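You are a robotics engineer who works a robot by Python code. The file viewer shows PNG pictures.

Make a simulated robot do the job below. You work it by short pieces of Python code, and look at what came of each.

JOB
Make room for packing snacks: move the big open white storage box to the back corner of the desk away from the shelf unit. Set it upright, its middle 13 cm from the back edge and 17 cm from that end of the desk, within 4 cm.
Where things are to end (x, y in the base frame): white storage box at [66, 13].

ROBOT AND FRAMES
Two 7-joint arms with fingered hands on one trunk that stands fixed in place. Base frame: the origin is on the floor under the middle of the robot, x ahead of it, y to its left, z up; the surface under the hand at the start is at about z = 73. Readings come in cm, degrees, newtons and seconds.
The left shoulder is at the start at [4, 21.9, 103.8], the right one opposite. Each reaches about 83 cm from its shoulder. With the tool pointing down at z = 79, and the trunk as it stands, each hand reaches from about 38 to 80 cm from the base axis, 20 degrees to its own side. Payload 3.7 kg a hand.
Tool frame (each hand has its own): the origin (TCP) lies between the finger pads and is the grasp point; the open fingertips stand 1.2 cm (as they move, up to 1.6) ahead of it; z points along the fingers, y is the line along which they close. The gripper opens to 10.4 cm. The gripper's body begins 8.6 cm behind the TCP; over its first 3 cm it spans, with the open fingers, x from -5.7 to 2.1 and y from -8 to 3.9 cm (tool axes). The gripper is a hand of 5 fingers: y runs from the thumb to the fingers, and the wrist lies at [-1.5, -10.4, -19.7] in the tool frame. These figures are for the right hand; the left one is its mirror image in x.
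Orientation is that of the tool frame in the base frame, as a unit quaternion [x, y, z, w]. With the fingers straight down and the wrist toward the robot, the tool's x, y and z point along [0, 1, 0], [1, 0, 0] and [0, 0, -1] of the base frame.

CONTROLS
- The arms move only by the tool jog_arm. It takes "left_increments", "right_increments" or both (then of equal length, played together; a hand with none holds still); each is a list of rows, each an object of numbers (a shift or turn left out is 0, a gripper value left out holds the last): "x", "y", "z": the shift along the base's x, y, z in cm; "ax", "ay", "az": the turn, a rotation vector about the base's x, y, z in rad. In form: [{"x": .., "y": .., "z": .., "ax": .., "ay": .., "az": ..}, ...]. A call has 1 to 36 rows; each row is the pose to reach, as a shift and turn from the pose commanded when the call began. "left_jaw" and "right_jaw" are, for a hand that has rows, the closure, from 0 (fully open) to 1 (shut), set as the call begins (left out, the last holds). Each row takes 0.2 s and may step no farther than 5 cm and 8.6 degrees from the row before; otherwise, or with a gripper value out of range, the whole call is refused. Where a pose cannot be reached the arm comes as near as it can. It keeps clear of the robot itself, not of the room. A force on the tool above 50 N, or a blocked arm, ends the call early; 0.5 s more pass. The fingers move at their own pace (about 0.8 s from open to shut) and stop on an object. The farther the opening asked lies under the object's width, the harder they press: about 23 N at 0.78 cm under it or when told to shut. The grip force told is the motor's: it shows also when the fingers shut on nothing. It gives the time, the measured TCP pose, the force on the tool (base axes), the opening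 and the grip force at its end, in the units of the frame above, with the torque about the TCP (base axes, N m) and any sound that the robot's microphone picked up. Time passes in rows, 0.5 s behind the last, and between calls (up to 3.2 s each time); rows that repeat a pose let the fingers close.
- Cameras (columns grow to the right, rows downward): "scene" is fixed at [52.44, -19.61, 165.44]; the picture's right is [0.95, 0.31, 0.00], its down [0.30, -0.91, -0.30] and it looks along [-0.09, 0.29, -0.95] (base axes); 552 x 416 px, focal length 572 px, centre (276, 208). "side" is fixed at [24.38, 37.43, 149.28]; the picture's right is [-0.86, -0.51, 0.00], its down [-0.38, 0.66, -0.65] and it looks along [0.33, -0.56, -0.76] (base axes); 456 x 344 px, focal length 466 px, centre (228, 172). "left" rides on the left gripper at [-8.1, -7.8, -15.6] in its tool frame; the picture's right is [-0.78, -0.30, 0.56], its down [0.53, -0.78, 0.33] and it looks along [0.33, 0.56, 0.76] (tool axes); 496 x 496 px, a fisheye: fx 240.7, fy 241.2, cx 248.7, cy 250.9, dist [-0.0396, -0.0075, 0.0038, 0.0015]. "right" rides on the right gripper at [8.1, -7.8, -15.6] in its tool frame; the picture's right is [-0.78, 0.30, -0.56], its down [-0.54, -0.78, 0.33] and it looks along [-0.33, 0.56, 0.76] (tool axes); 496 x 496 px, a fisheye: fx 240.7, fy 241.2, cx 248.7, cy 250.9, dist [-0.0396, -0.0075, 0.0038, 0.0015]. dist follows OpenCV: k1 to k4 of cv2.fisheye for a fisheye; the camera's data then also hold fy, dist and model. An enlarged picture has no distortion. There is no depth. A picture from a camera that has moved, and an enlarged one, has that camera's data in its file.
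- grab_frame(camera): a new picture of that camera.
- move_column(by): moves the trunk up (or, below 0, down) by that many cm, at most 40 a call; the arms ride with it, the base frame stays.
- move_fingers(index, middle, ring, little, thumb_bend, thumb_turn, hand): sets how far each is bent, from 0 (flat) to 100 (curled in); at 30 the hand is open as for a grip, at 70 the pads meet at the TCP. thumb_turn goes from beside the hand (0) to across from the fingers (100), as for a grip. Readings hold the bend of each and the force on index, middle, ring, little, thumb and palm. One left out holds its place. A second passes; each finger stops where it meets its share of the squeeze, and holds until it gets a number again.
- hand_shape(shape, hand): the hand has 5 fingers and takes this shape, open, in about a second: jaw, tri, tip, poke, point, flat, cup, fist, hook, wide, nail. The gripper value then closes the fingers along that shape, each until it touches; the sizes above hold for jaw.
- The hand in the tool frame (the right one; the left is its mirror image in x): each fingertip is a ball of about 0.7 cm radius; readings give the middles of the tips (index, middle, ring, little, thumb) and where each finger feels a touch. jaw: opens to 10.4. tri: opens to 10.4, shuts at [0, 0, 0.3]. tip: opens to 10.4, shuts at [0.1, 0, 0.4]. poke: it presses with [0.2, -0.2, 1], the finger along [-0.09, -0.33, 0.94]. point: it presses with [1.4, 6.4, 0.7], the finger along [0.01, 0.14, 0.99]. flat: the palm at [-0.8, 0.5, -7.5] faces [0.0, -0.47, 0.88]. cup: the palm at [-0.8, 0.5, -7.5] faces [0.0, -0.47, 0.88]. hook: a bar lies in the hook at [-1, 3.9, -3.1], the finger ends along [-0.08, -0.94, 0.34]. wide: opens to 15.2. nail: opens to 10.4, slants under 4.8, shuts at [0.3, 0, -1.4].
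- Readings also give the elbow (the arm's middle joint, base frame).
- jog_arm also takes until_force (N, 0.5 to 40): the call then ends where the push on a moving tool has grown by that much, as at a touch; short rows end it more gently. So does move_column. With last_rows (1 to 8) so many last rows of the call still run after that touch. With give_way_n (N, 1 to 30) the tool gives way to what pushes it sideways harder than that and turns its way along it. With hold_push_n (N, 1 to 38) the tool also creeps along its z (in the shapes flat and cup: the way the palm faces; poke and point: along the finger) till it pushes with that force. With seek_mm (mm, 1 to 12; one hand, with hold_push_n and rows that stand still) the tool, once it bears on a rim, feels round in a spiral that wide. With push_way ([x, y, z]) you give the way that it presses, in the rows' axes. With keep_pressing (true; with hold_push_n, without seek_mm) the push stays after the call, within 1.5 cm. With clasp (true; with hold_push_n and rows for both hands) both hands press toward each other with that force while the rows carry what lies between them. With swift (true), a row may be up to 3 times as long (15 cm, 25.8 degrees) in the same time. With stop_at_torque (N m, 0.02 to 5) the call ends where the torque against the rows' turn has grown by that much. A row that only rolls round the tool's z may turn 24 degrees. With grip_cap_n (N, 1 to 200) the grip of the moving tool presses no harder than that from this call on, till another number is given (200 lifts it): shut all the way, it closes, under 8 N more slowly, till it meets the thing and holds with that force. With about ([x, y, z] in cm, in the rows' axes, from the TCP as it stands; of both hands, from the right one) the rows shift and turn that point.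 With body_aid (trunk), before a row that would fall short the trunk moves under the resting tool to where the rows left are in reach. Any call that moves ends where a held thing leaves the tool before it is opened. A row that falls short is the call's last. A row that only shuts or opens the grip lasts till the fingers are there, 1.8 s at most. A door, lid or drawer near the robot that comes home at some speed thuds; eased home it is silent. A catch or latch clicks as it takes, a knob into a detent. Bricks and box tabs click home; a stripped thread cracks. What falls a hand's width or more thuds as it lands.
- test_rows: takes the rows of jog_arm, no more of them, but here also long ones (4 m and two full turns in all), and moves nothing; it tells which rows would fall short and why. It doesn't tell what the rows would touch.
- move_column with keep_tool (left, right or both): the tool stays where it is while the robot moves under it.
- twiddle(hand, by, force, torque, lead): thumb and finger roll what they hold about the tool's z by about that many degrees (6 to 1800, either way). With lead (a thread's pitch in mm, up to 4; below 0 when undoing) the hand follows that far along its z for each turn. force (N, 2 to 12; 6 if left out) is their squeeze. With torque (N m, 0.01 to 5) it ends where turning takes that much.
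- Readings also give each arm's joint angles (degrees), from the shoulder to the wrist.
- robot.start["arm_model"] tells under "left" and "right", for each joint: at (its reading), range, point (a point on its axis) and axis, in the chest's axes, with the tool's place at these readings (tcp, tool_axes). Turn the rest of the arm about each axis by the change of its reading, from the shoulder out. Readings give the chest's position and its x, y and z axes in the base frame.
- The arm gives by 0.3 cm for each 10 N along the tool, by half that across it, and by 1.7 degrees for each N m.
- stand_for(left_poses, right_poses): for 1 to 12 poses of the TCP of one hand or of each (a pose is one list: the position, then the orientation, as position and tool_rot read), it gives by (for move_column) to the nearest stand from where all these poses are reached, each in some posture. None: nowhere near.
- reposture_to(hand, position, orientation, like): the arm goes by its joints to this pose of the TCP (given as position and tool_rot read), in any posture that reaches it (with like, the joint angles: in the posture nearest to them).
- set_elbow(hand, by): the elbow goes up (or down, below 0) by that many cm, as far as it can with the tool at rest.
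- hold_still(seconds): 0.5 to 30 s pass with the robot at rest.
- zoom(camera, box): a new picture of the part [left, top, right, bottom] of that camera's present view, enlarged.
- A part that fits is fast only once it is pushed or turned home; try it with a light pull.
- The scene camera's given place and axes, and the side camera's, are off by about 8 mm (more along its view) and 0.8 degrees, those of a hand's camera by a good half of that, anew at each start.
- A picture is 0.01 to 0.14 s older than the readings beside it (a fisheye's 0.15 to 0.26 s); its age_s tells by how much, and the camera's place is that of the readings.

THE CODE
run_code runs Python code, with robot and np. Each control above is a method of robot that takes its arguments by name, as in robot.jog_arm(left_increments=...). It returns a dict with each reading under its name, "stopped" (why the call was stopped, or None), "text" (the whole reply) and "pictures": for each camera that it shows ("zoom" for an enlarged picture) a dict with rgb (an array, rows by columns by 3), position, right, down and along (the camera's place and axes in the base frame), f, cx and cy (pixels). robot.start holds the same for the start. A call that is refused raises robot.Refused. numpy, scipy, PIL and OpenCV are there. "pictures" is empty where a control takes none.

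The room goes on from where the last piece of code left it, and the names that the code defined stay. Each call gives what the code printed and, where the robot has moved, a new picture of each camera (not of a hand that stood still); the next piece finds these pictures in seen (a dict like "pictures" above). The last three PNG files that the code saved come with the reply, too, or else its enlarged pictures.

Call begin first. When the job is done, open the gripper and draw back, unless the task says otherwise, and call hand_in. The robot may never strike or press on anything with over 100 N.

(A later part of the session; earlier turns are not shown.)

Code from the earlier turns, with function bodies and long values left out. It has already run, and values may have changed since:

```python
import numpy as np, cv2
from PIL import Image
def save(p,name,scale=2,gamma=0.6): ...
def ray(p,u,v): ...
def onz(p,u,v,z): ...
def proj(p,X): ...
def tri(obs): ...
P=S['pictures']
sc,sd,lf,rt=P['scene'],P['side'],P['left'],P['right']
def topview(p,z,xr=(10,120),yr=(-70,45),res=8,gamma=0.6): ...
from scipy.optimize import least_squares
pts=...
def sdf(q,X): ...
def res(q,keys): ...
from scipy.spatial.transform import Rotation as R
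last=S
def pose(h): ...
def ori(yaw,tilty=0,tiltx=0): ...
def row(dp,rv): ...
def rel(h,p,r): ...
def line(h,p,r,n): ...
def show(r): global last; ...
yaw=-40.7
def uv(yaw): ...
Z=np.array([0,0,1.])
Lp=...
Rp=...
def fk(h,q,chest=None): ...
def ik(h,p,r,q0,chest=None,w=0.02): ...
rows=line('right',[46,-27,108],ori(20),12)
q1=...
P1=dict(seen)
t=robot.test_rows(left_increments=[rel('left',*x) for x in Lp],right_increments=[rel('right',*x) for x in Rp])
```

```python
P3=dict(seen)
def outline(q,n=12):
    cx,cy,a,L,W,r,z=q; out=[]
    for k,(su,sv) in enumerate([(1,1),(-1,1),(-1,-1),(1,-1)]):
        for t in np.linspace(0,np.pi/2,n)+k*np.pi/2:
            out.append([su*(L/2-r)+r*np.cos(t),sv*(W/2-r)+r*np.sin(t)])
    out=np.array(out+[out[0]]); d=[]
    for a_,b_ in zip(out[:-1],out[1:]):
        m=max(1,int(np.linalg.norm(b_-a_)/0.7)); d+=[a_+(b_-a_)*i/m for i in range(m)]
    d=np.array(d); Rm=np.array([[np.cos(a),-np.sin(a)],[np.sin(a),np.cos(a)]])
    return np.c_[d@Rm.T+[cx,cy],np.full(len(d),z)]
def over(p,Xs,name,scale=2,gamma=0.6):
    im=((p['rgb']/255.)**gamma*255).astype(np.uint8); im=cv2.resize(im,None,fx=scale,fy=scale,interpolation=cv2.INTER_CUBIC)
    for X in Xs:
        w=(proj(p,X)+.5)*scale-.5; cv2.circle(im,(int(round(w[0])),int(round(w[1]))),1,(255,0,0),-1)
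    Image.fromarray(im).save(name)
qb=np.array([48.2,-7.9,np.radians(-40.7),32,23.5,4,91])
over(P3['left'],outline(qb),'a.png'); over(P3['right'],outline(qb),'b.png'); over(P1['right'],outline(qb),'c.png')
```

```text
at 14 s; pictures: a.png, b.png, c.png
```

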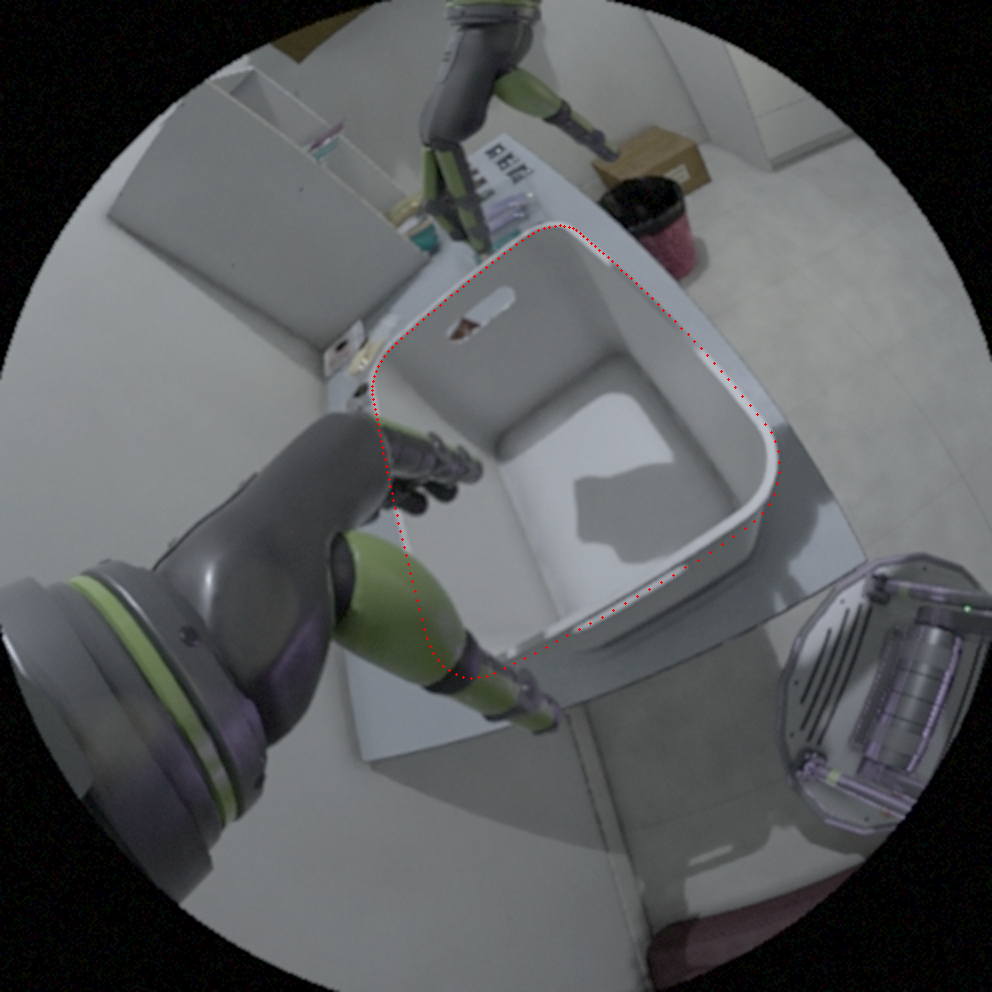

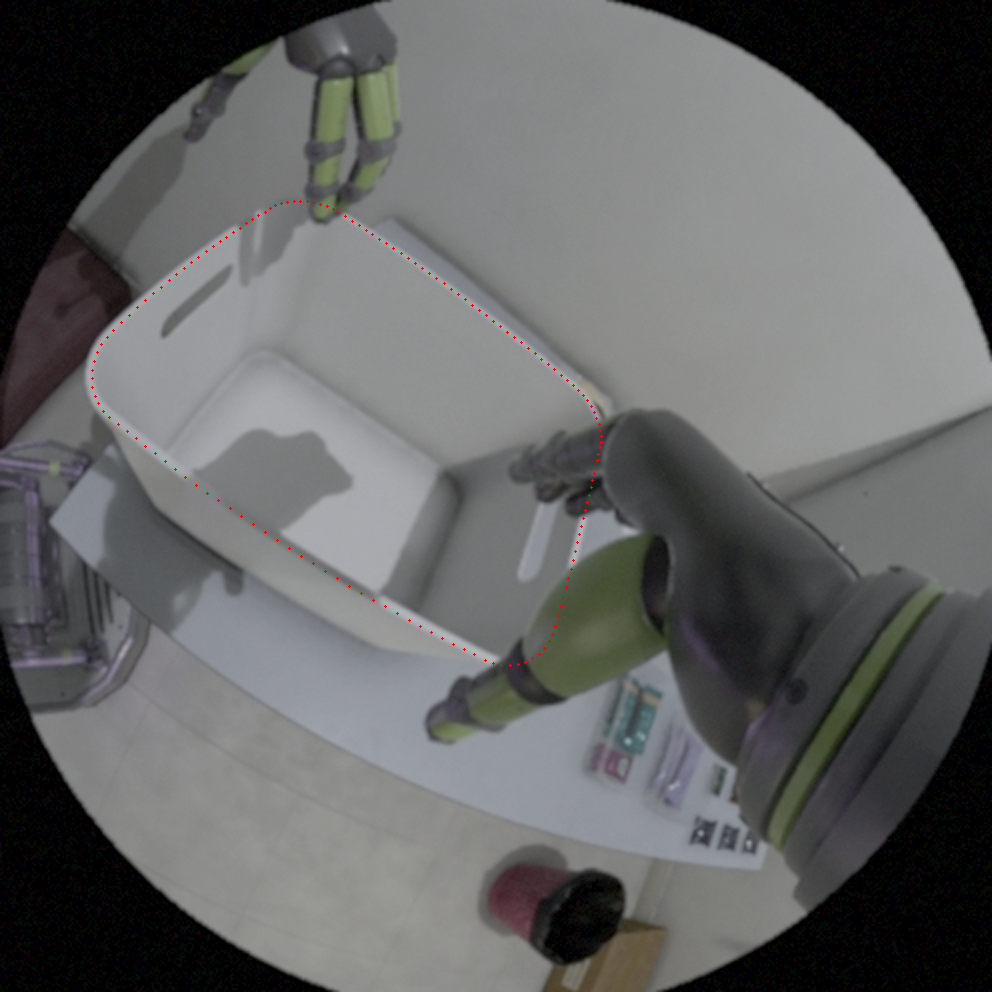

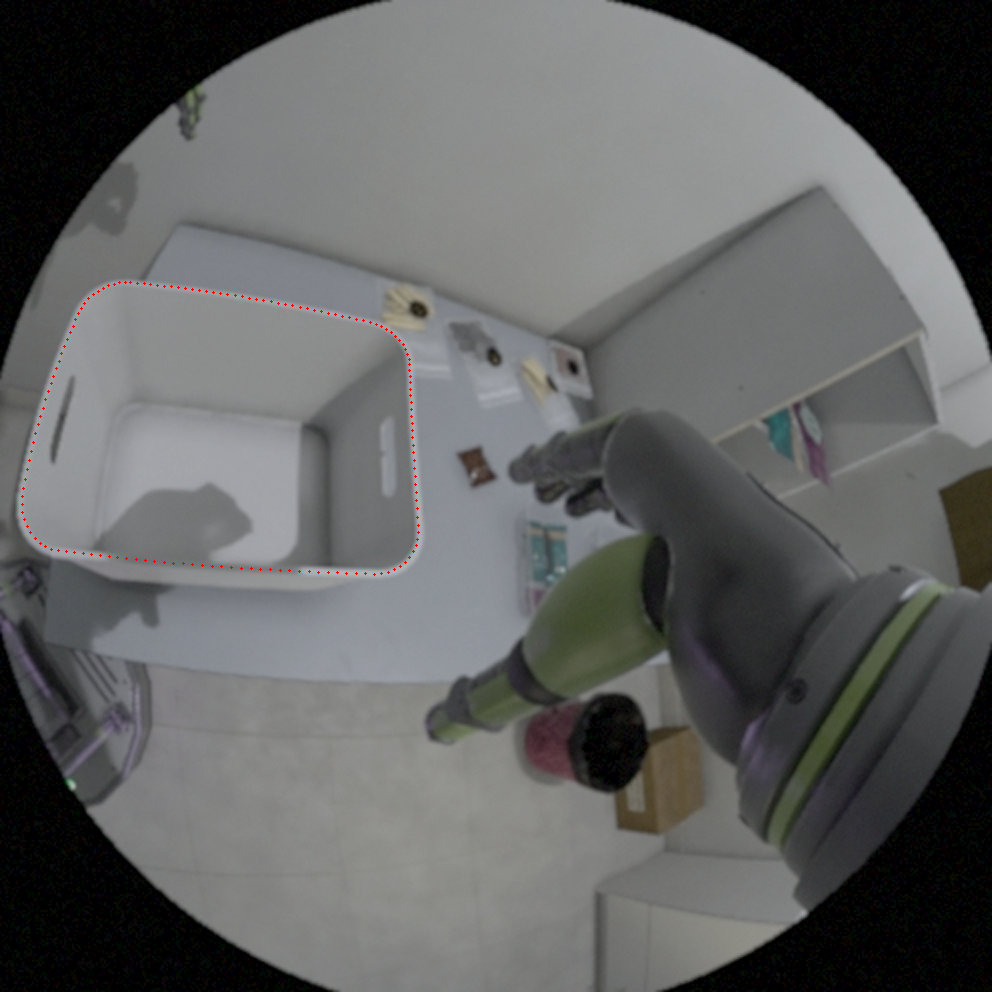

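```python
obs=[(P['right'],2,pts['right']),(P['left'],2,pts['left']),
(P3['left'],2,[(376,385),(400,343),(470,284),(530,236),(565,228),(610,263),(700,352),(760,420),(774,460),(755,505),(690,552),(620,596),(560,627),(505,654)]),
(P3['right'],2,[(90,380),(110,330),(200,256),(290,204),(420,261),(520,332),(590,395),(575,555),(440,632),(385,602),(180,472),(110,420)]),
(P1['right'],2,[(120,283),(250,296),(380,323),(408,370),(418,520),(390,573),(300,571),(60,551),(22,510),(50,390)])]
def res2(q): return [sdf(q,onz(p,(a+.5)/s-.5,(b+.5)/s-.5,q[6])) for p,s,L in obs for a,b in L]
r=least_squares(res2,qb); qb=r.x; print(qb,np.degrees(qb[2]),np.std(r.fun))
c=np.r_[qb[:2],0]; yaw=np.degrees(qb[2]); u,v=uv(yaw)
def box(X): return np.array([(X-c)@u,(X-c)@v,X[2]])
def onplane(p,a,b,n,d):
    w=ray(p,a,b);o=p['position']; return o+w*(d-(o-c)@n)/(w@n)
print('far slot (side)',[box(onplane(sd,a/3,b/3,u,15.5)) for a,b in[(584,385),(700,357),(642,356),(642,386),(635,318)]])
print('far slot (left)',[box(onplane(P3['left'],a/2,b/2,u,15.5)) for a,b in[(447,336),(514,291),(475,306),(486,322),(465,288)]])
print('near slot (right)',[box(onplane(P3['right'],a/2,b/2,u,-15.5)) for a,b in[(163,335),(231,266),(190,296),(200,305),(175,275)]])
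print('floor',[box(onz(P1['right'],a/2,b/2,73.4)) for a,b in[(105,490),(220,410),(329,490)]],[box(onz(P1['scene'],a,b,73.4)) for a,b in[(220,235),(315,267),(310,372),(212,332)]])
print('desk corner',tri([(P3['left'],366/2,762/2),(P1['right'],183/2,224/2),(P3['right'],389/2,216/2),(lf,525/2,567/2),(rt,49,127)]))
```

```text
[48.33 -7.89 -0.71 31.58 23.71  3.93 91.07] -40.51292168695871 0.30742807506159714
far slot (side) [array([15.5 ,  3.82, 86.76]), array([15.5 , -4.06, 86.8 ]), array([15.5 , -0.11, 88.08]), array([15.5 , -0.05, 85.45]), array([15.5 ,  0.27, 91.4 ])]
far slot (left) [array([15.5 ,  3.7 , 87.87]), array([15.5 , -4.09, 87.09]), array([15.5 , -0.35, 88.52]), array([15.5 ,  0.02, 86.21]), array([15.5 , -0.91, 90.81])]
near slot (right) [array([-15.5 ,  -3.67,  86.69]), array([-15.5 ,   3.6 ,  87.81]), array([-15.5 ,  -0.98,  88.28]), array([-15.5 ,   0.41,  86.13]), array([-15.5 ,  -2.87,  91.79])]
floor [array([-13.21,  -1.02,  73.4 ]), array([-0.52,  9.98, 73.4 ]), array([13.5 ,  1.47, 73.4 ])] [array([-14.85,  -1.54,  73.4 ]), array([-2.07,  9.04, 73.4 ]), array([11.45, -0.5 , 73.4 ]), array([ -1.75, -10.47,  73.4 ])]
desk corner (array([64.09, 33.27, 73.44]), [array([-2.2,  0.9]), array([-1.6,  0.2]), array([0.9, 1.2]), array([ 0.6, -1.3]), array([-0.2,  1.3])])
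at 14 s; pictures: none, as the robot has not moved
```

```python
Lg=c-14.9*u+2.7*v+Z*85.1; Lo=ori(yaw,8)
Rg=c+7.3*u-11.1*v+Z*86.5; Ro=ori(yaw+90)
show(robot.jog_arm(left_increments=line('left',np.r_[Lg[:2],94],Lo,6),right_increments=line('right',np.r_[Rg[:2],94],Ro,6)))
show(robot.jog_arm(left_increments=line('left',Lg,Lo,14),right_increments=line('right',Rg,Ro,14),until_force=5))
print(Lg,Rg)
```

```text
stopped None t 16.0
left [38.68, 3.96, 93.99] F [0.1, -0.2, 0.4] M [-0.02, 0.0, 0.01] gap 10.35 gf 0.1 ff [0.0, 0.0, 0.0, 0.0, 0.0, 0.1] 
   q [80.5, 29.2, -57.8, 128.6, 65.6, -99.0, 44.9] elb [32.34, 35.8, 100.29]
right [46.8, -21.07, 94.01] F [0.2, -0.3, 0.4] M [0.02, 0.02, 0.02] gap 10.36 gf 0.0 ff [0.1, 0.0, 0.0, 0.0, 0.0, 0.1] 
   q [82.4, 60.3, -61.4, 108.4, 94.3, -74.9, -1.5] elb [21.11, -48.61, 102.67]
chest axes: [[1.0, 0.0, -0.0015], [0.0, 1.0, 0.0009], [0.0015, -0.0009, 1.0]]
stopped None t 20.2
left [38.88, 3.88, 85.24] F [-0.1, -0.6, -0.4] M [-0.01, -0.01, -0.01] gap 10.35 gf 0.1 ff [0.0, 0.0, 0.0, 0.0, 0.1, 0.0] 
   q [70.5, 32.7, -67.7, 131.7, 51.3, -90.9, 45.9] elb [30.35, 37.53, 95.44]
right [46.6, -21.08, 86.53] F [1.0, 0.0, -0.2] M [0.02, -0.02, -0.01] gap 10.36 gf 0.1 ff [0.0, 0.1, 0.1, 0.0, 0.1, 0.0] 
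   q [73.1, 62.7, -64.5, 111.3, 88.7, -65.4, -3.5] elb [19.86, -49.67, 100.13]
chest axes: [[1.0, 0.0, -0.0013], [0.0, 1.0, 0.0009], [0.0013, -0.0009, 1.0]]
[38.76  3.84 85.1 ] [ 46.67 -21.07  86.5 ]
at 20 s; pictures: scene, right, left, side
```

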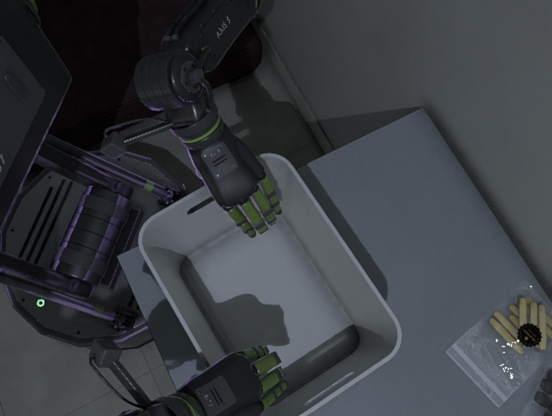

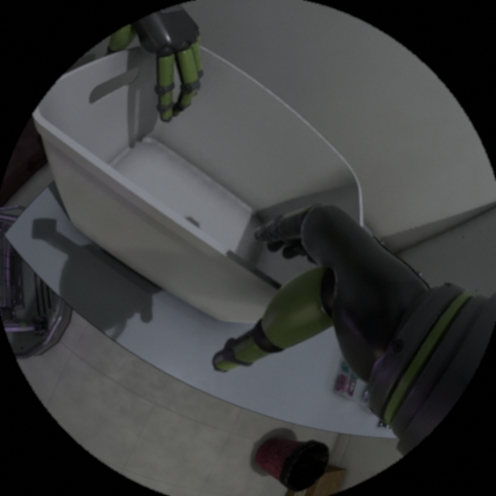

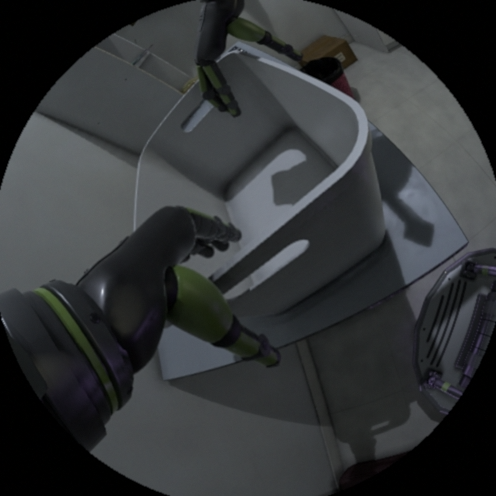

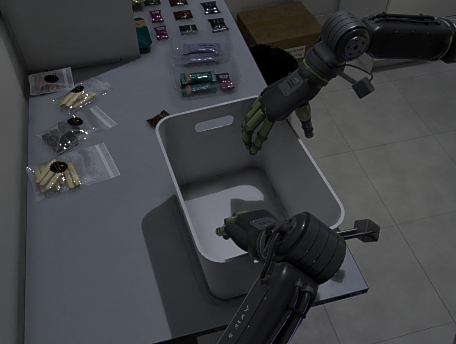

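```python
H=[dict(x=0)]*5
show(robot.jog_arm(left_increments=H,right_increments=H,left_jaw=0.75,right_jaw=0.75))
print(last['left_fingertips'],last['right_fingertips'])
def tips(h):
    p,r=pose(h); return p+r.apply(np.array(last[h+'_fingertips']))
print([box(x) for x in tips('left')]); print([box(x) for x in tips('right')])
L_=last['pictures'] if last['pictures'] else seen
print(L_.keys())
over(robot.grab_frame(camera='left')['pictures']['left'],list(outline(qb))+list(tips('left')),'a.png')
over(robot.grab_frame(camera='right')['pictures']['right'],list(outline(qb))+list(tips('right')),'b.png')
```

```text
stopped None t 22.5
left [38.85, 3.85, 85.26] F [-0.7, 0.7, 0.0] M [0.0, -0.01, 0.0] gap 2.52 gf 0.1 ff [0.0, 0.1, 0.0, 0.1, 0.0, 0.0] 
   q [70.5, 32.6, -67.6, 131.8, 51.3, -91.0, 46.0] elb [30.35, 37.53, 95.44]
right [46.61, -21.06, 86.56] F [-0.4, -0.4, -0.5] M [-0.02, -0.01, -0.02] gap 2.58 gf 0.1 ff [0.0, 0.0, 0.1, 0.1, 0.1, 0.0] 
   q [73.1, 62.7, -64.5, 111.3, 88.7, -65.4, -3.5] elb [19.86, -49.67, 100.13]
chest axes: [[1.0, 0.0, -0.0014], [0.0, 1.0, 0.0009], [0.0014, -0.0009, 1.0]]
[[-0.65, 1.93, 0.43], [1.14, 1.96, 0.32], [2.65, 2.13, 0.02], [4.25, 2.35, -1.24], [-0.07, -2.12, 0.31]] [[0.59, 1.98, 0.37], [-1.13, 2.02, 0.34], [-2.72, 2.04, 0.03], [-4.25, 2.32, -1.16], [0.0, -2.04, 0.29]]
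[array([-12.9 ,   2.19,  84.75]), array([-12.88,   3.95,  85.1 ]), array([-12.71,   5.4 ,  85.6 ]), array([-12.5 ,   6.82,  87.07]), array([-16.95,   2.73,  84.94])]
[array([ 6.64, -9.15, 86.19]), array([ 8.36, -9.1 , 86.22]), array([ 9.95, -9.07, 86.53]), array([11.48, -8.78, 87.72]), array([  7.26, -13.17,  86.27])]
dict_keys(['scene', 'right', 'left', 'side'])
at 23 s; pictures: scene, right, left, side, a.png, b.png
```

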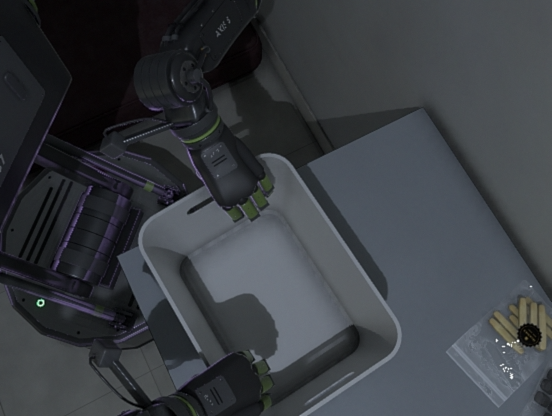

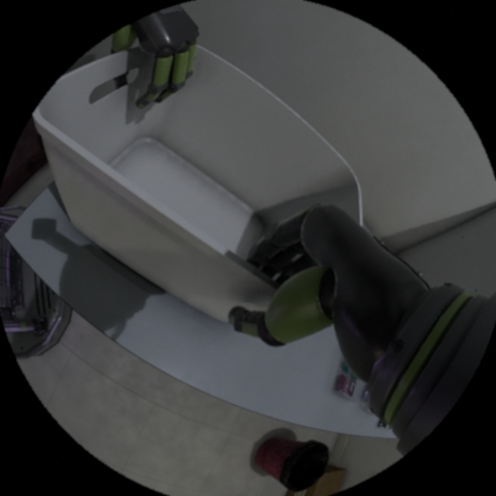

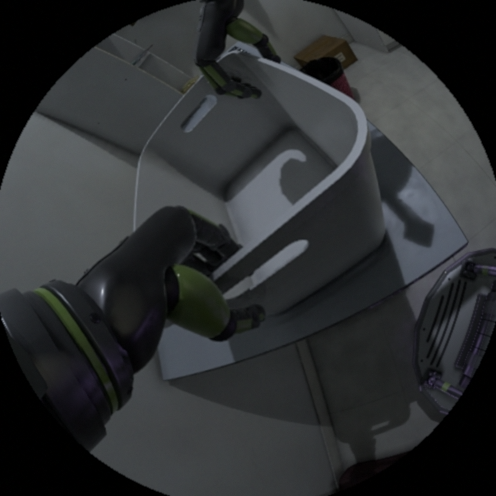

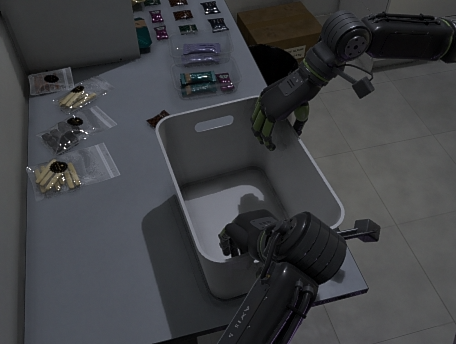

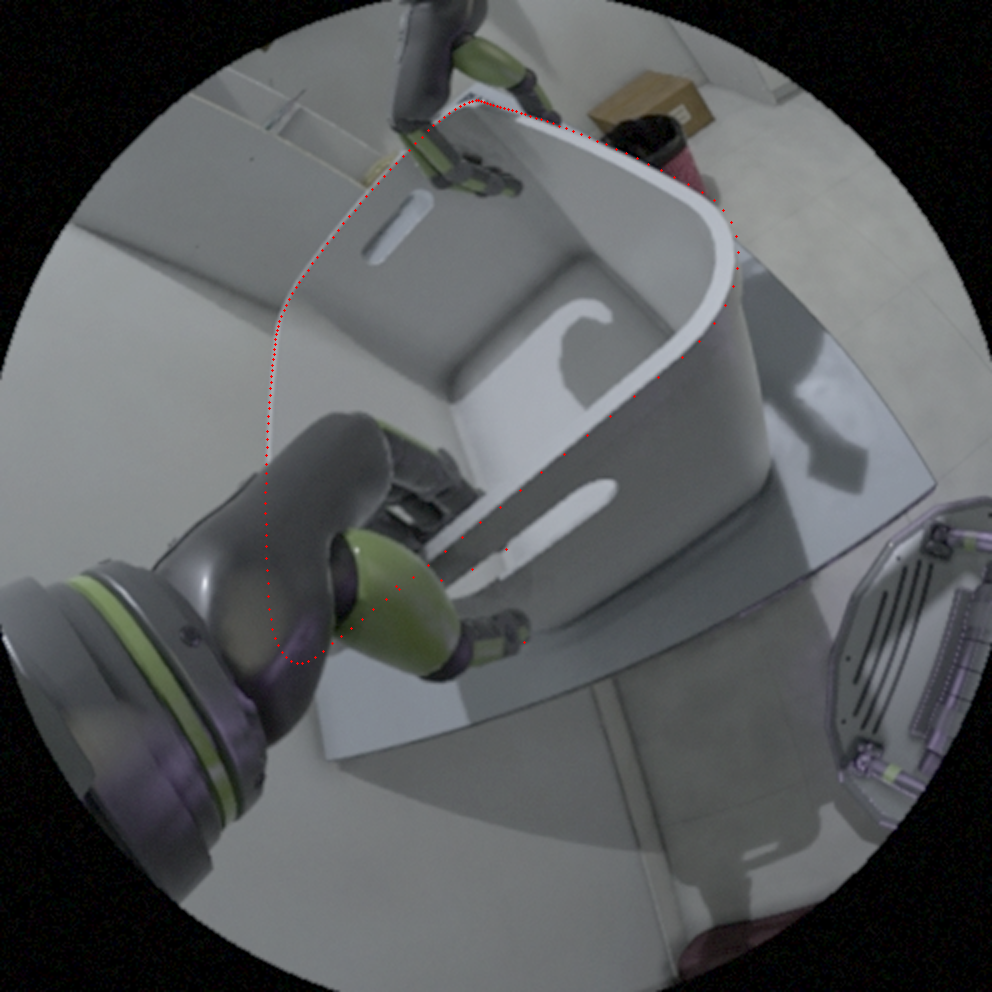

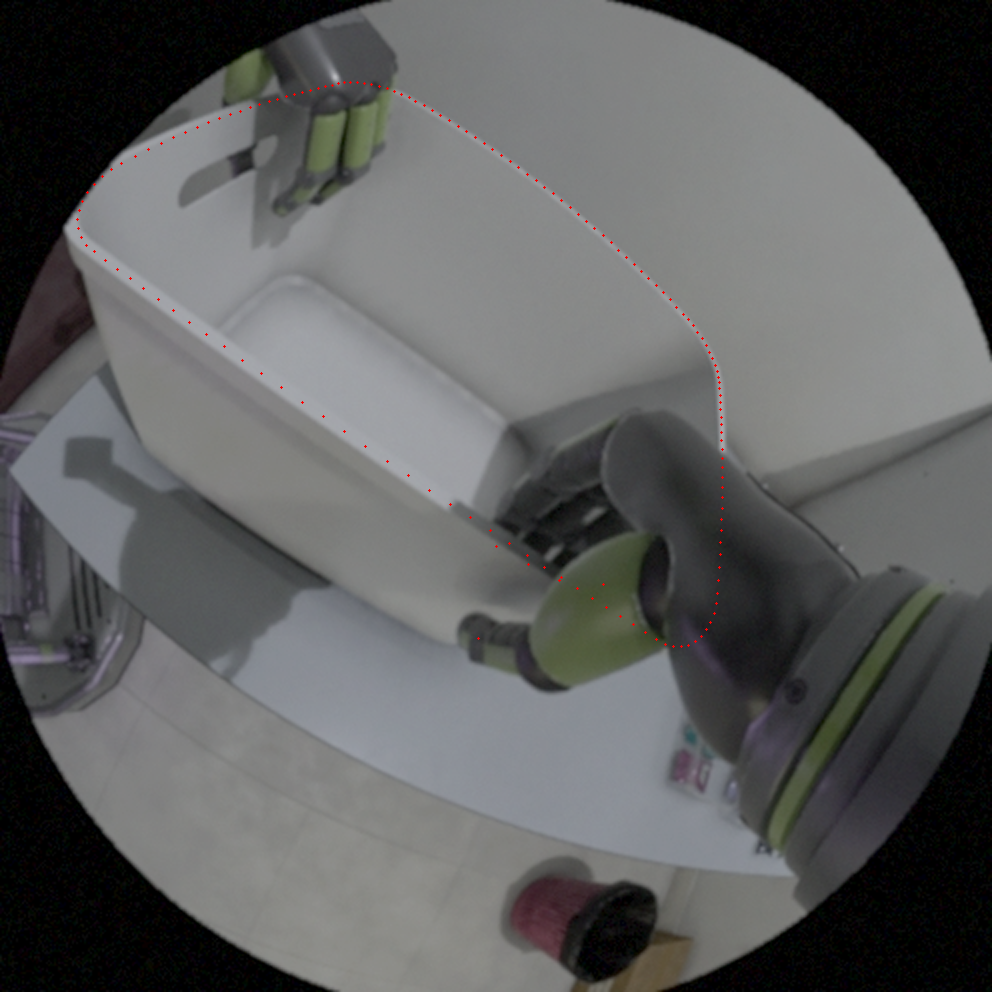

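```python
show(robot.jog_arm(left_increments=H[:3],right_increments=H[:3],left_jaw=0.9,right_jaw=0.9))
show(robot.jog_arm(left_increments=H,right_increments=H,left_jaw=1,right_jaw=1))
print(last['text'])
```

```text
stopped None t 24.0
left [38.86, 3.86, 85.26] F [0.2, 0.8, 0.1] M [-0.01, -0.01, -0.02] gap 1.03 gf 0.1 ff [0.1, 0.0, 0.0, 0.0, 0.2, 0.0] 
   q [70.5, 32.6, -67.6, 131.8, 51.3, -91.0, 46.0] elb [30.35, 37.53, 95.44]
right [46.62, -21.06, 86.56] F [0.8, 0.1, 0.6] M [0.02, -0.04, 0.04] gap 1.08 gf 4.5 ff [0.9, 0.4, 1.1, 0.0, 2.0, 0.1] 
   q [73.1, 62.7, -64.5, 111.3, 88.7, -65.3, -3.6] elb [19.86, -49.67, 100.13]
chest axes: [[1.0, 0.0, -0.0014], [0.0, 1.0, 0.0009], [0.0014, -0.0009, 1.0]]
stopped None t 25.6
left [38.84, 3.84, 85.22] F [-0.7, 1.0, -0.9] M [0.01, -0.03, -0.2] gap 0.01 gf 23.2 ff [10.5, 5.8, 5.0, 0.0, 21.4, 0.1] 
   q [70.5, 32.7, -67.7, 131.8, 51.3, -90.8, 45.7] elb [30.39, 37.61, 95.21]
right [46.62, -21.07, 86.56] F [-0.3, -1.2, -0.1] M [0.03, 0.0, 0.09] gap 0.65 gf 22.6 ff [9.2, 4.8, 2.4, 0.3, 17.1, 0.0] 
   q [73.0, 62.7, -64.4, 111.2, 88.9, -65.3, -3.8] elb [19.86, -49.67, 100.13]
chest axes: [[1.0, 0.0, -0.0015], [0.0, 1.0, 0.0009], [0.0015, -0.0009, 1.0]]
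time_s: 25.6
left_position: [38.84, 3.84, 85.22]
left_tool_rot: [0.906, 0.417, 0.062, -0.029]
left_ft_force: [-0.7, 1.0, -0.9]
left_mean force: [-0.39, 0.68, 0.2]
left_moment: [0.01, -0.03, -0.2]
left_finger_gap: 0.01
left_grasp_force: 23.2
left_shape: jaw
left_bend: [71.0, 71.0, 71.0, 72.0, 69.0, 100.0]
left_finger forces: [10.5, 5.8, 5.0, 0.0, 21.4, 0.1]
left_fingertips: [[-0.18, 0.38, 0.2], [1.14, 0.39, 0.36], [2.73, 0.32, 0.08], [4.3, 0.34, -1.36], [0.11, -0.75, 0.21]]
left_touch: [[-0.22, -0.02, 0.28], [1.01, -0.07, 0.3], [2.8, -0.15, 0.21], -, [0.1, -0.46, 0.18]]
left_joint angles: [70.5, 32.7, -67.7, 131.8, 51.3, -90.8, 45.7]
left_elbow: [30.39, 37.61, 95.21]
right_position: [46.62, -21.07, 86.56]
right_tool_rot: [0.342, 0.94, 0.002, -0.001]
right_ft_force: [-0.3, -1.2, -0.1]
right_mean force: [-0.02, -0.62, -0.09]
right_moment: [0.03, 0.0, 0.09]
right_finger_gap: 0.65
right_grasp_force: 22.6
right_shape: jaw
right_bend: [70.0, 70.0, 69.0, 70.0, 69.0, 100.0]
right_finger forces: [9.2, 4.8, 2.4, 0.3, 17.1, 0.0]
right_fingertips: [[0.54, 0.77, 0.33], [-1.08, 0.91, 0.31], [-2.8, 0.99, 0.04], [-4.39, 0.81, -1.26], [0.03, -0.47, 0.08]]
right_touch: [[0.47, 0.34, 0.23], [-1.03, 0.4, 0.29], [-2.76, 0.35, 0.05], -, [0.03, 0.14, 0.03]]
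right_joint angles: [73.0, 62.7, -64.4, 111.2, 88.9, -65.3, -3.8]
right_elbow: [19.86, -49.67, 100.13]
left joints allow a turn about the tool's z of: [220.0, -110.0]
right joints allow a turn about the tool's z of: [180.0, -170.0]
trunk travel left (down, up): [-27.5, 19.6]
chest position: [0.24, -0.08, 103.88]
chest axes: [[1.0, 0.0, -0.0015], [0.0, 1.0, 0.0009], [0.0015, -0.0009, 1.0]]
at 26 s; pictures: scene, right, left, side
```

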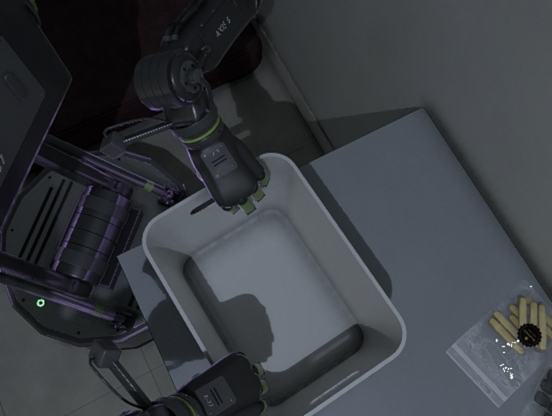

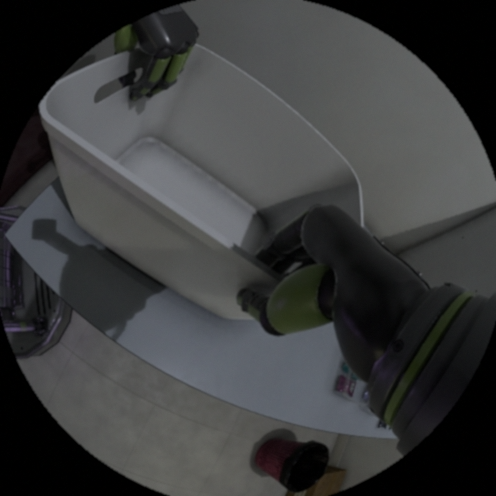

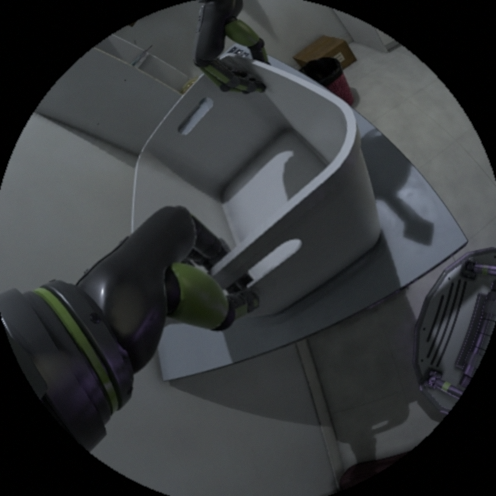

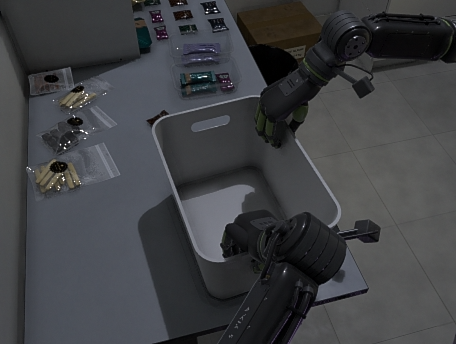

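```python
P4=dict(seen); G0={h:pose(h) for h in('left','right')}
rows=[dict(z=z) for z in(0.2,0.5,0.9,1.3,1.7,2.1,2.4,2.5,2.5,2.5,2.5)]
show(robot.jog_arm(left_increments=rows,right_increments=rows))
print(last['left_mean force'],last['right_mean force'])
```

```text
stopped None t 28.1
left [38.73, 3.76, 87.64] F [-0.6, 0.1, -1.2] M [-0.02, 0.08, -0.21] gap 0.0 gf 22.9 ff [7.8, 5.9, 5.4, 0.8, 20.4, 0.0] 
   q [73.5, 31.7, -65.1, 131.6, 55.4, -93.4, 46.0] elb [30.98, 37.1, 97.12]
right [46.74, -21.02, 89.02] F [-0.1, -0.1, -2.1] M [0.09, 0.09, 0.12] gap 0.64 gf 23.2 ff [9.2, 4.8, 2.1, 1.4, 17.5, 0.0] 
   q [75.9, 61.9, -62.9, 110.7, 90.5, -69.1, -2.8] elb [20.17, -49.03, 100.76]
chest axes: [[1.0, 0.0, -0.0018], [0.0, 1.0, 0.001], [0.0018, -0.001, 1.0]]
[-0.02, 0.13, -1.91] [0.13, -0.59, -1.73]
at 28 s; pictures: scene, right, left, side
```

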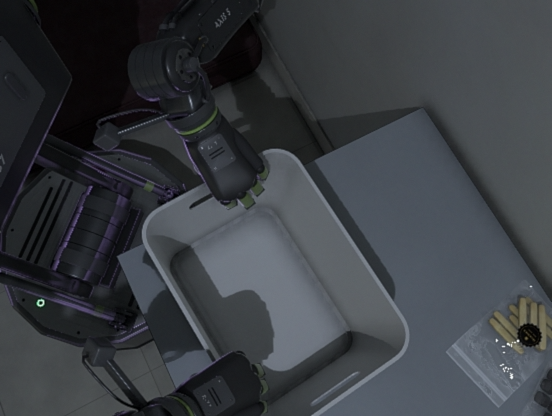

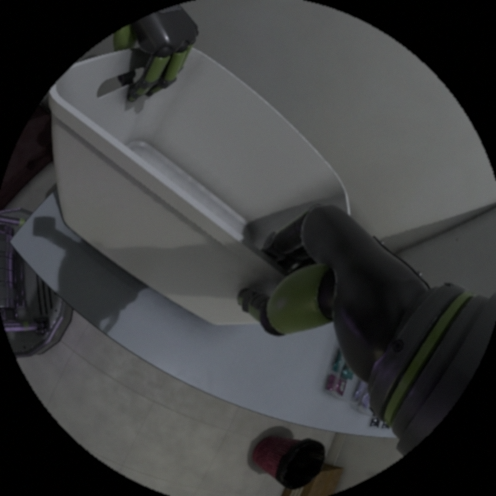

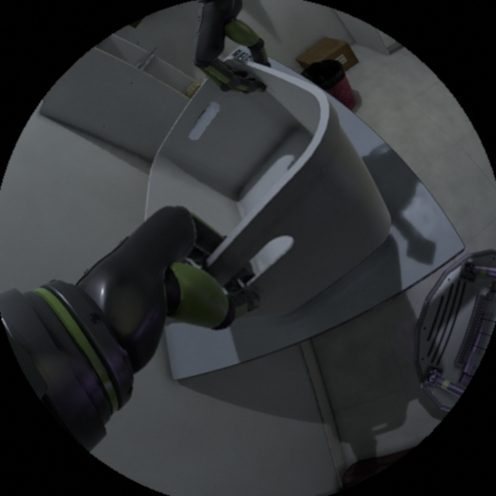

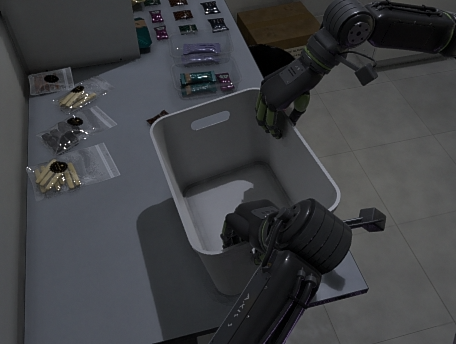

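```python
P5=dict(seen)
rows=[dict(z=z) for z in(0.2,0.5,0.8,1,1,1,1,1,1)]
show(robot.jog_arm(left_increments=rows,right_increments=rows))
print(last['left_mean force'],last['right_mean force'])
P6=last['pictures']
def g(p): return ((p['rgb']/255.)**0.6*255).astype(np.uint8)
for k,n in(('left','a.png'),('right','b.png')):
    a=g(P5[k]).mean(2); b=g(P6[k]).mean(2)
    im=np.stack([a,b,b],-1).astype(np.uint8)
    Image.fromarray(cv2.resize(im,None,fx=2,fy=2)).save(n)
```

```text
stopped None t 30.0
left [38.71, 3.74, 88.59] F [-0.4, 0.3, -1.3] M [-0.03, 0.11, -0.23] gap 0.0 gf 22.6 ff [8.1, 5.3, 5.9, 1.2, 21.5, 0.0] 
   q [74.7, 31.3, -64.0, 131.3, 57.1, -94.4, 46.0] elb [30.99, 36.99, 97.75]
right [46.67, -21.02, 90.02] F [1.1, -1.6, -0.6] M [0.01, 0.07, 0.13] gap 0.64 gf 23.2 ff [9.2, 4.7, 2.0, 1.5, 17.4, 0.0] 
   q [77.0, 61.7, -62.3, 110.4, 91.3, -70.5, -2.5] elb [20.52, -48.65, 101.26]
chest axes: [[1.0, 0.0, -0.0018], [0.0, 1.0, 0.001], [0.0018, -0.001, 1.0]]
[-0.57, 0.21, -1.92] [0.46, -0.42, -1.68]
Traceback (most recent call last):
  File "code15", line 9, in <module>
    a=g(P5[k]).mean(2); b=g(P6[k]).mean(2)
                            ~~^^^
KeyError: 'left'
at 30 s; pictures: scene, right, left, side
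```

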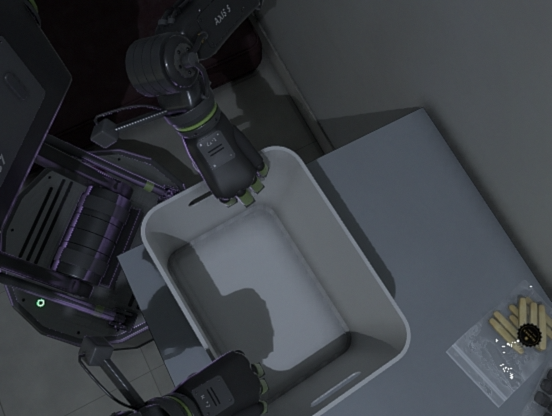

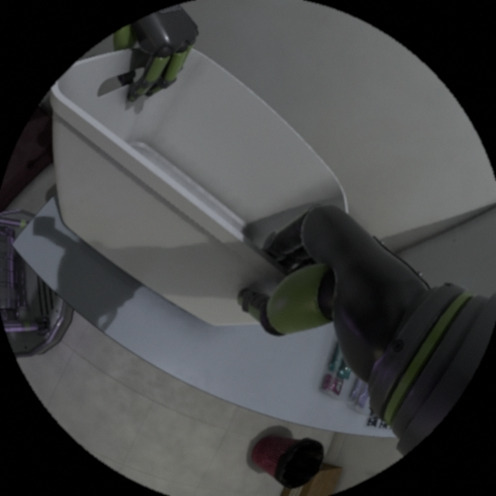

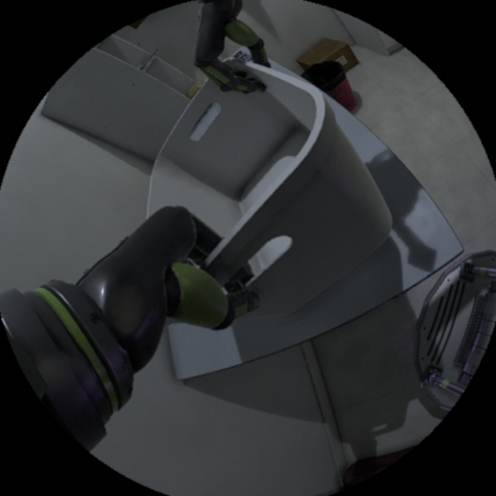

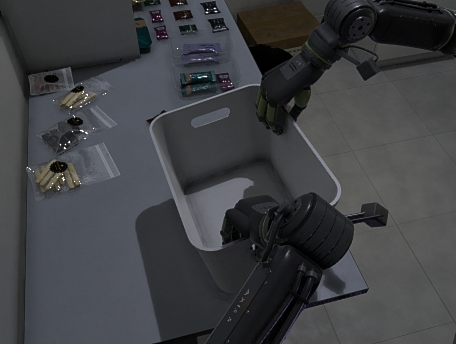

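```python
cb=np.array([49.0,-7.95,0]); c2=np.array([65.55,12.05,0]); u2,v2=uv(-44.5)
def carry(cb,d,dyaw,n):
    out={}
    s=np.arange(1,n+1)/n; s=0.3*s+0.7*(3*s**2-2*s**3)
    for h in('left','right'):
        p,_=pose(h); rr=[]
        for t in s:
            Rz=R.from_euler('z',dyaw*t,degrees=True)
            rr.append(row(Rz.apply(p-cb)+cb+d*t-p,Rz.as_rotvec()))
        out[h+'_increments']=rr
    return out
show(robot.jog_arm(**carry(cb,np.array([0,0,1.5]),0,4)))
d=c2-6*v2-cb
a=carry(cb,d,-4.3,24)
t=robot.test_rows(**a); print(t['text'].splitlines()[0])
if 'short' not in t['text']:
    show(robot.jog_arm(**a)); cb=cb+d
```

```text
stopped None t 31.2
left [38.75, 3.73, 90.05] F [-1.3, 1.3, -2.4] M [-0.02, 0.12, -0.31] gap 0.0 gf 22.7 ff [6.5, 5.0, 6.8, 1.8, 21.9, 0.0] 
   q [76.5, 30.7, -62.5, 130.6, 59.5, -95.6, 45.8] elb [31.52, 36.39, 98.22]
right [46.59, -20.98, 91.59] F [0.6, -1.3, -1.4] M [0.06, 0.06, 0.11] gap 0.58 gf 22.4 ff [9.4, 4.9, 1.3, 1.7, 17.3, 0.0] 
   q [78.7, 61.1, -61.4, 109.8, 92.4, -72.5, -2.2] elb [20.67, -48.87, 101.65]
chest axes: [[1.0, 0.0, -0.0018], [0.0, 1.0, 0.001], [0.0018, -0.001, 1.0]]
every row is in reach
stopped None t 37.2
left [52.05, 20.25, 90.23] F [-0.3, 1.5, -2.5] M [0.01, 0.09, -0.29] gap 0.0 gf 23.3 ff [6.7, 4.7, 6.8, 2.4, 22.1, 0.0] 
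   q [70.7, 51.4, -53.1, 105.7, 74.3, -76.9, 0.8] elb [24.12, 45.56, 98.52]
right [57.97, -4.96, 91.6] F [1.0, -1.7, -1.7] M [0.01, 0.06, 0.13] gap 0.62 gf 23.1 ff [9.4, 5.6, 1.7, 1.6, 18.3, 0.1] 
   q [84.9, 27.0, -68.2, 82.1, 77.5, -71.6, 7.5] elb [33.15, -34.6, 102.51]
chest axes: [[1.0, 0.0, -0.0026], [0.0, 1.0, -0.0007], [0.0026, 0.0007, 1.0]]
at 37 s; pictures: scene, right, left, side
```

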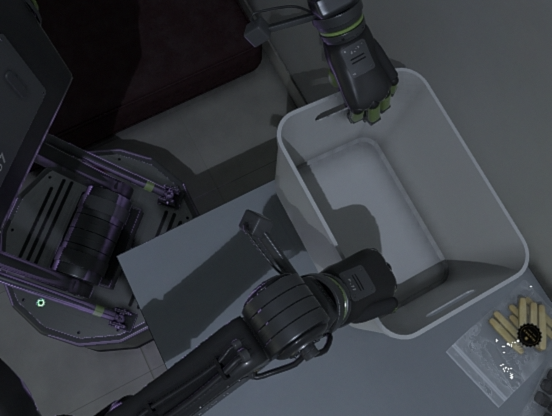

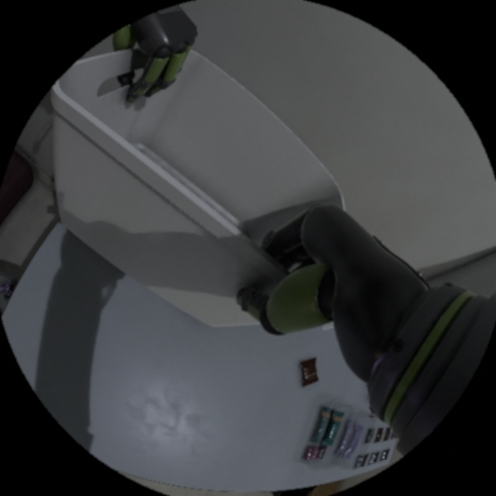

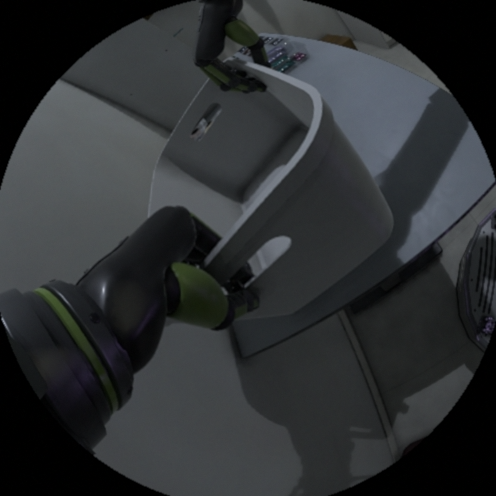

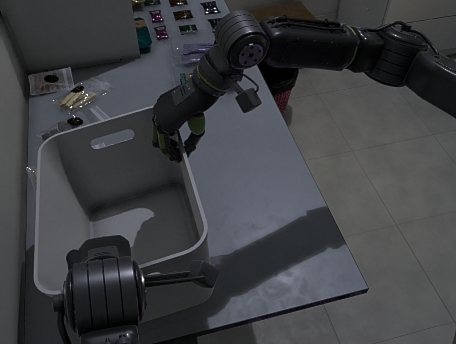

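```python
P7=dict(seen)
yaw_now=-40.2-4.3
def model(theta):
    q=qb.copy(); q[:2]=cb[:2]; q[2]=np.radians(yaw_now); q[6]=qb[6]+5.0
    O=outline(q); B=outline(np.r_[q[:3],27,20,3.5,73+5.0])
    a,b=pose('left')[0],pose('right')[0]; ax=(a-b)/np.linalg.norm(a-b); Rr=R.from_rotvec(ax*np.radians(theta))
    return Rr.apply(O-a)+a,Rr.apply(B-a)+a
for th in(8,11,14):
    O,B=model(th); print(th,'max n',(O@v2).max(),'max u rim',(O@u2).max(),'low',B[:,2].min(),'base u',(B@u2).max())
O,B=model(11)
over(P7['left'],O,'a.png'); over(P7['right'],O,'b.png'); over(P7['side'],O,'c.png')
print('wall n',[round(x@v2,1) for x in(np.array([64.09,33.27,0]),onz(P1['right'],380/2,275/2,73),onz(P1['right'],280/2,244/2,73),onz(sd,88/3,290/3,73),onz(sd,75/3,1000/3,73))], 'bag u',[round(x@u2,1) for x in(onz(P1['right'],378/2,280/2,73),onz(lf,628/2,278/2,73),onz(sc,892/2,704/2,73))])
```

```text
8 max n 60.96996939868394 max u rim 54.46411502294162 low 75.27510783533016 base u 50.825923094344006
11 max n 61.14115074756705 max u rim 54.54326891657616 low 74.33058477578906 base u 50.40790771191835
14 max n 61.286929087770794 max u rim 54.59996739695685 low 73.43233572867632 base u 49.972150512002514
wall n [np.float64(68.7), np.float64(68.9), np.float64(69.5), np.float64(68.3), np.float64(68.6)] bag u [np.float64(57.2), np.float64(57.7), np.float64(58.6)]
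at 37 s; pictures: a.png, b.png, c.png
```

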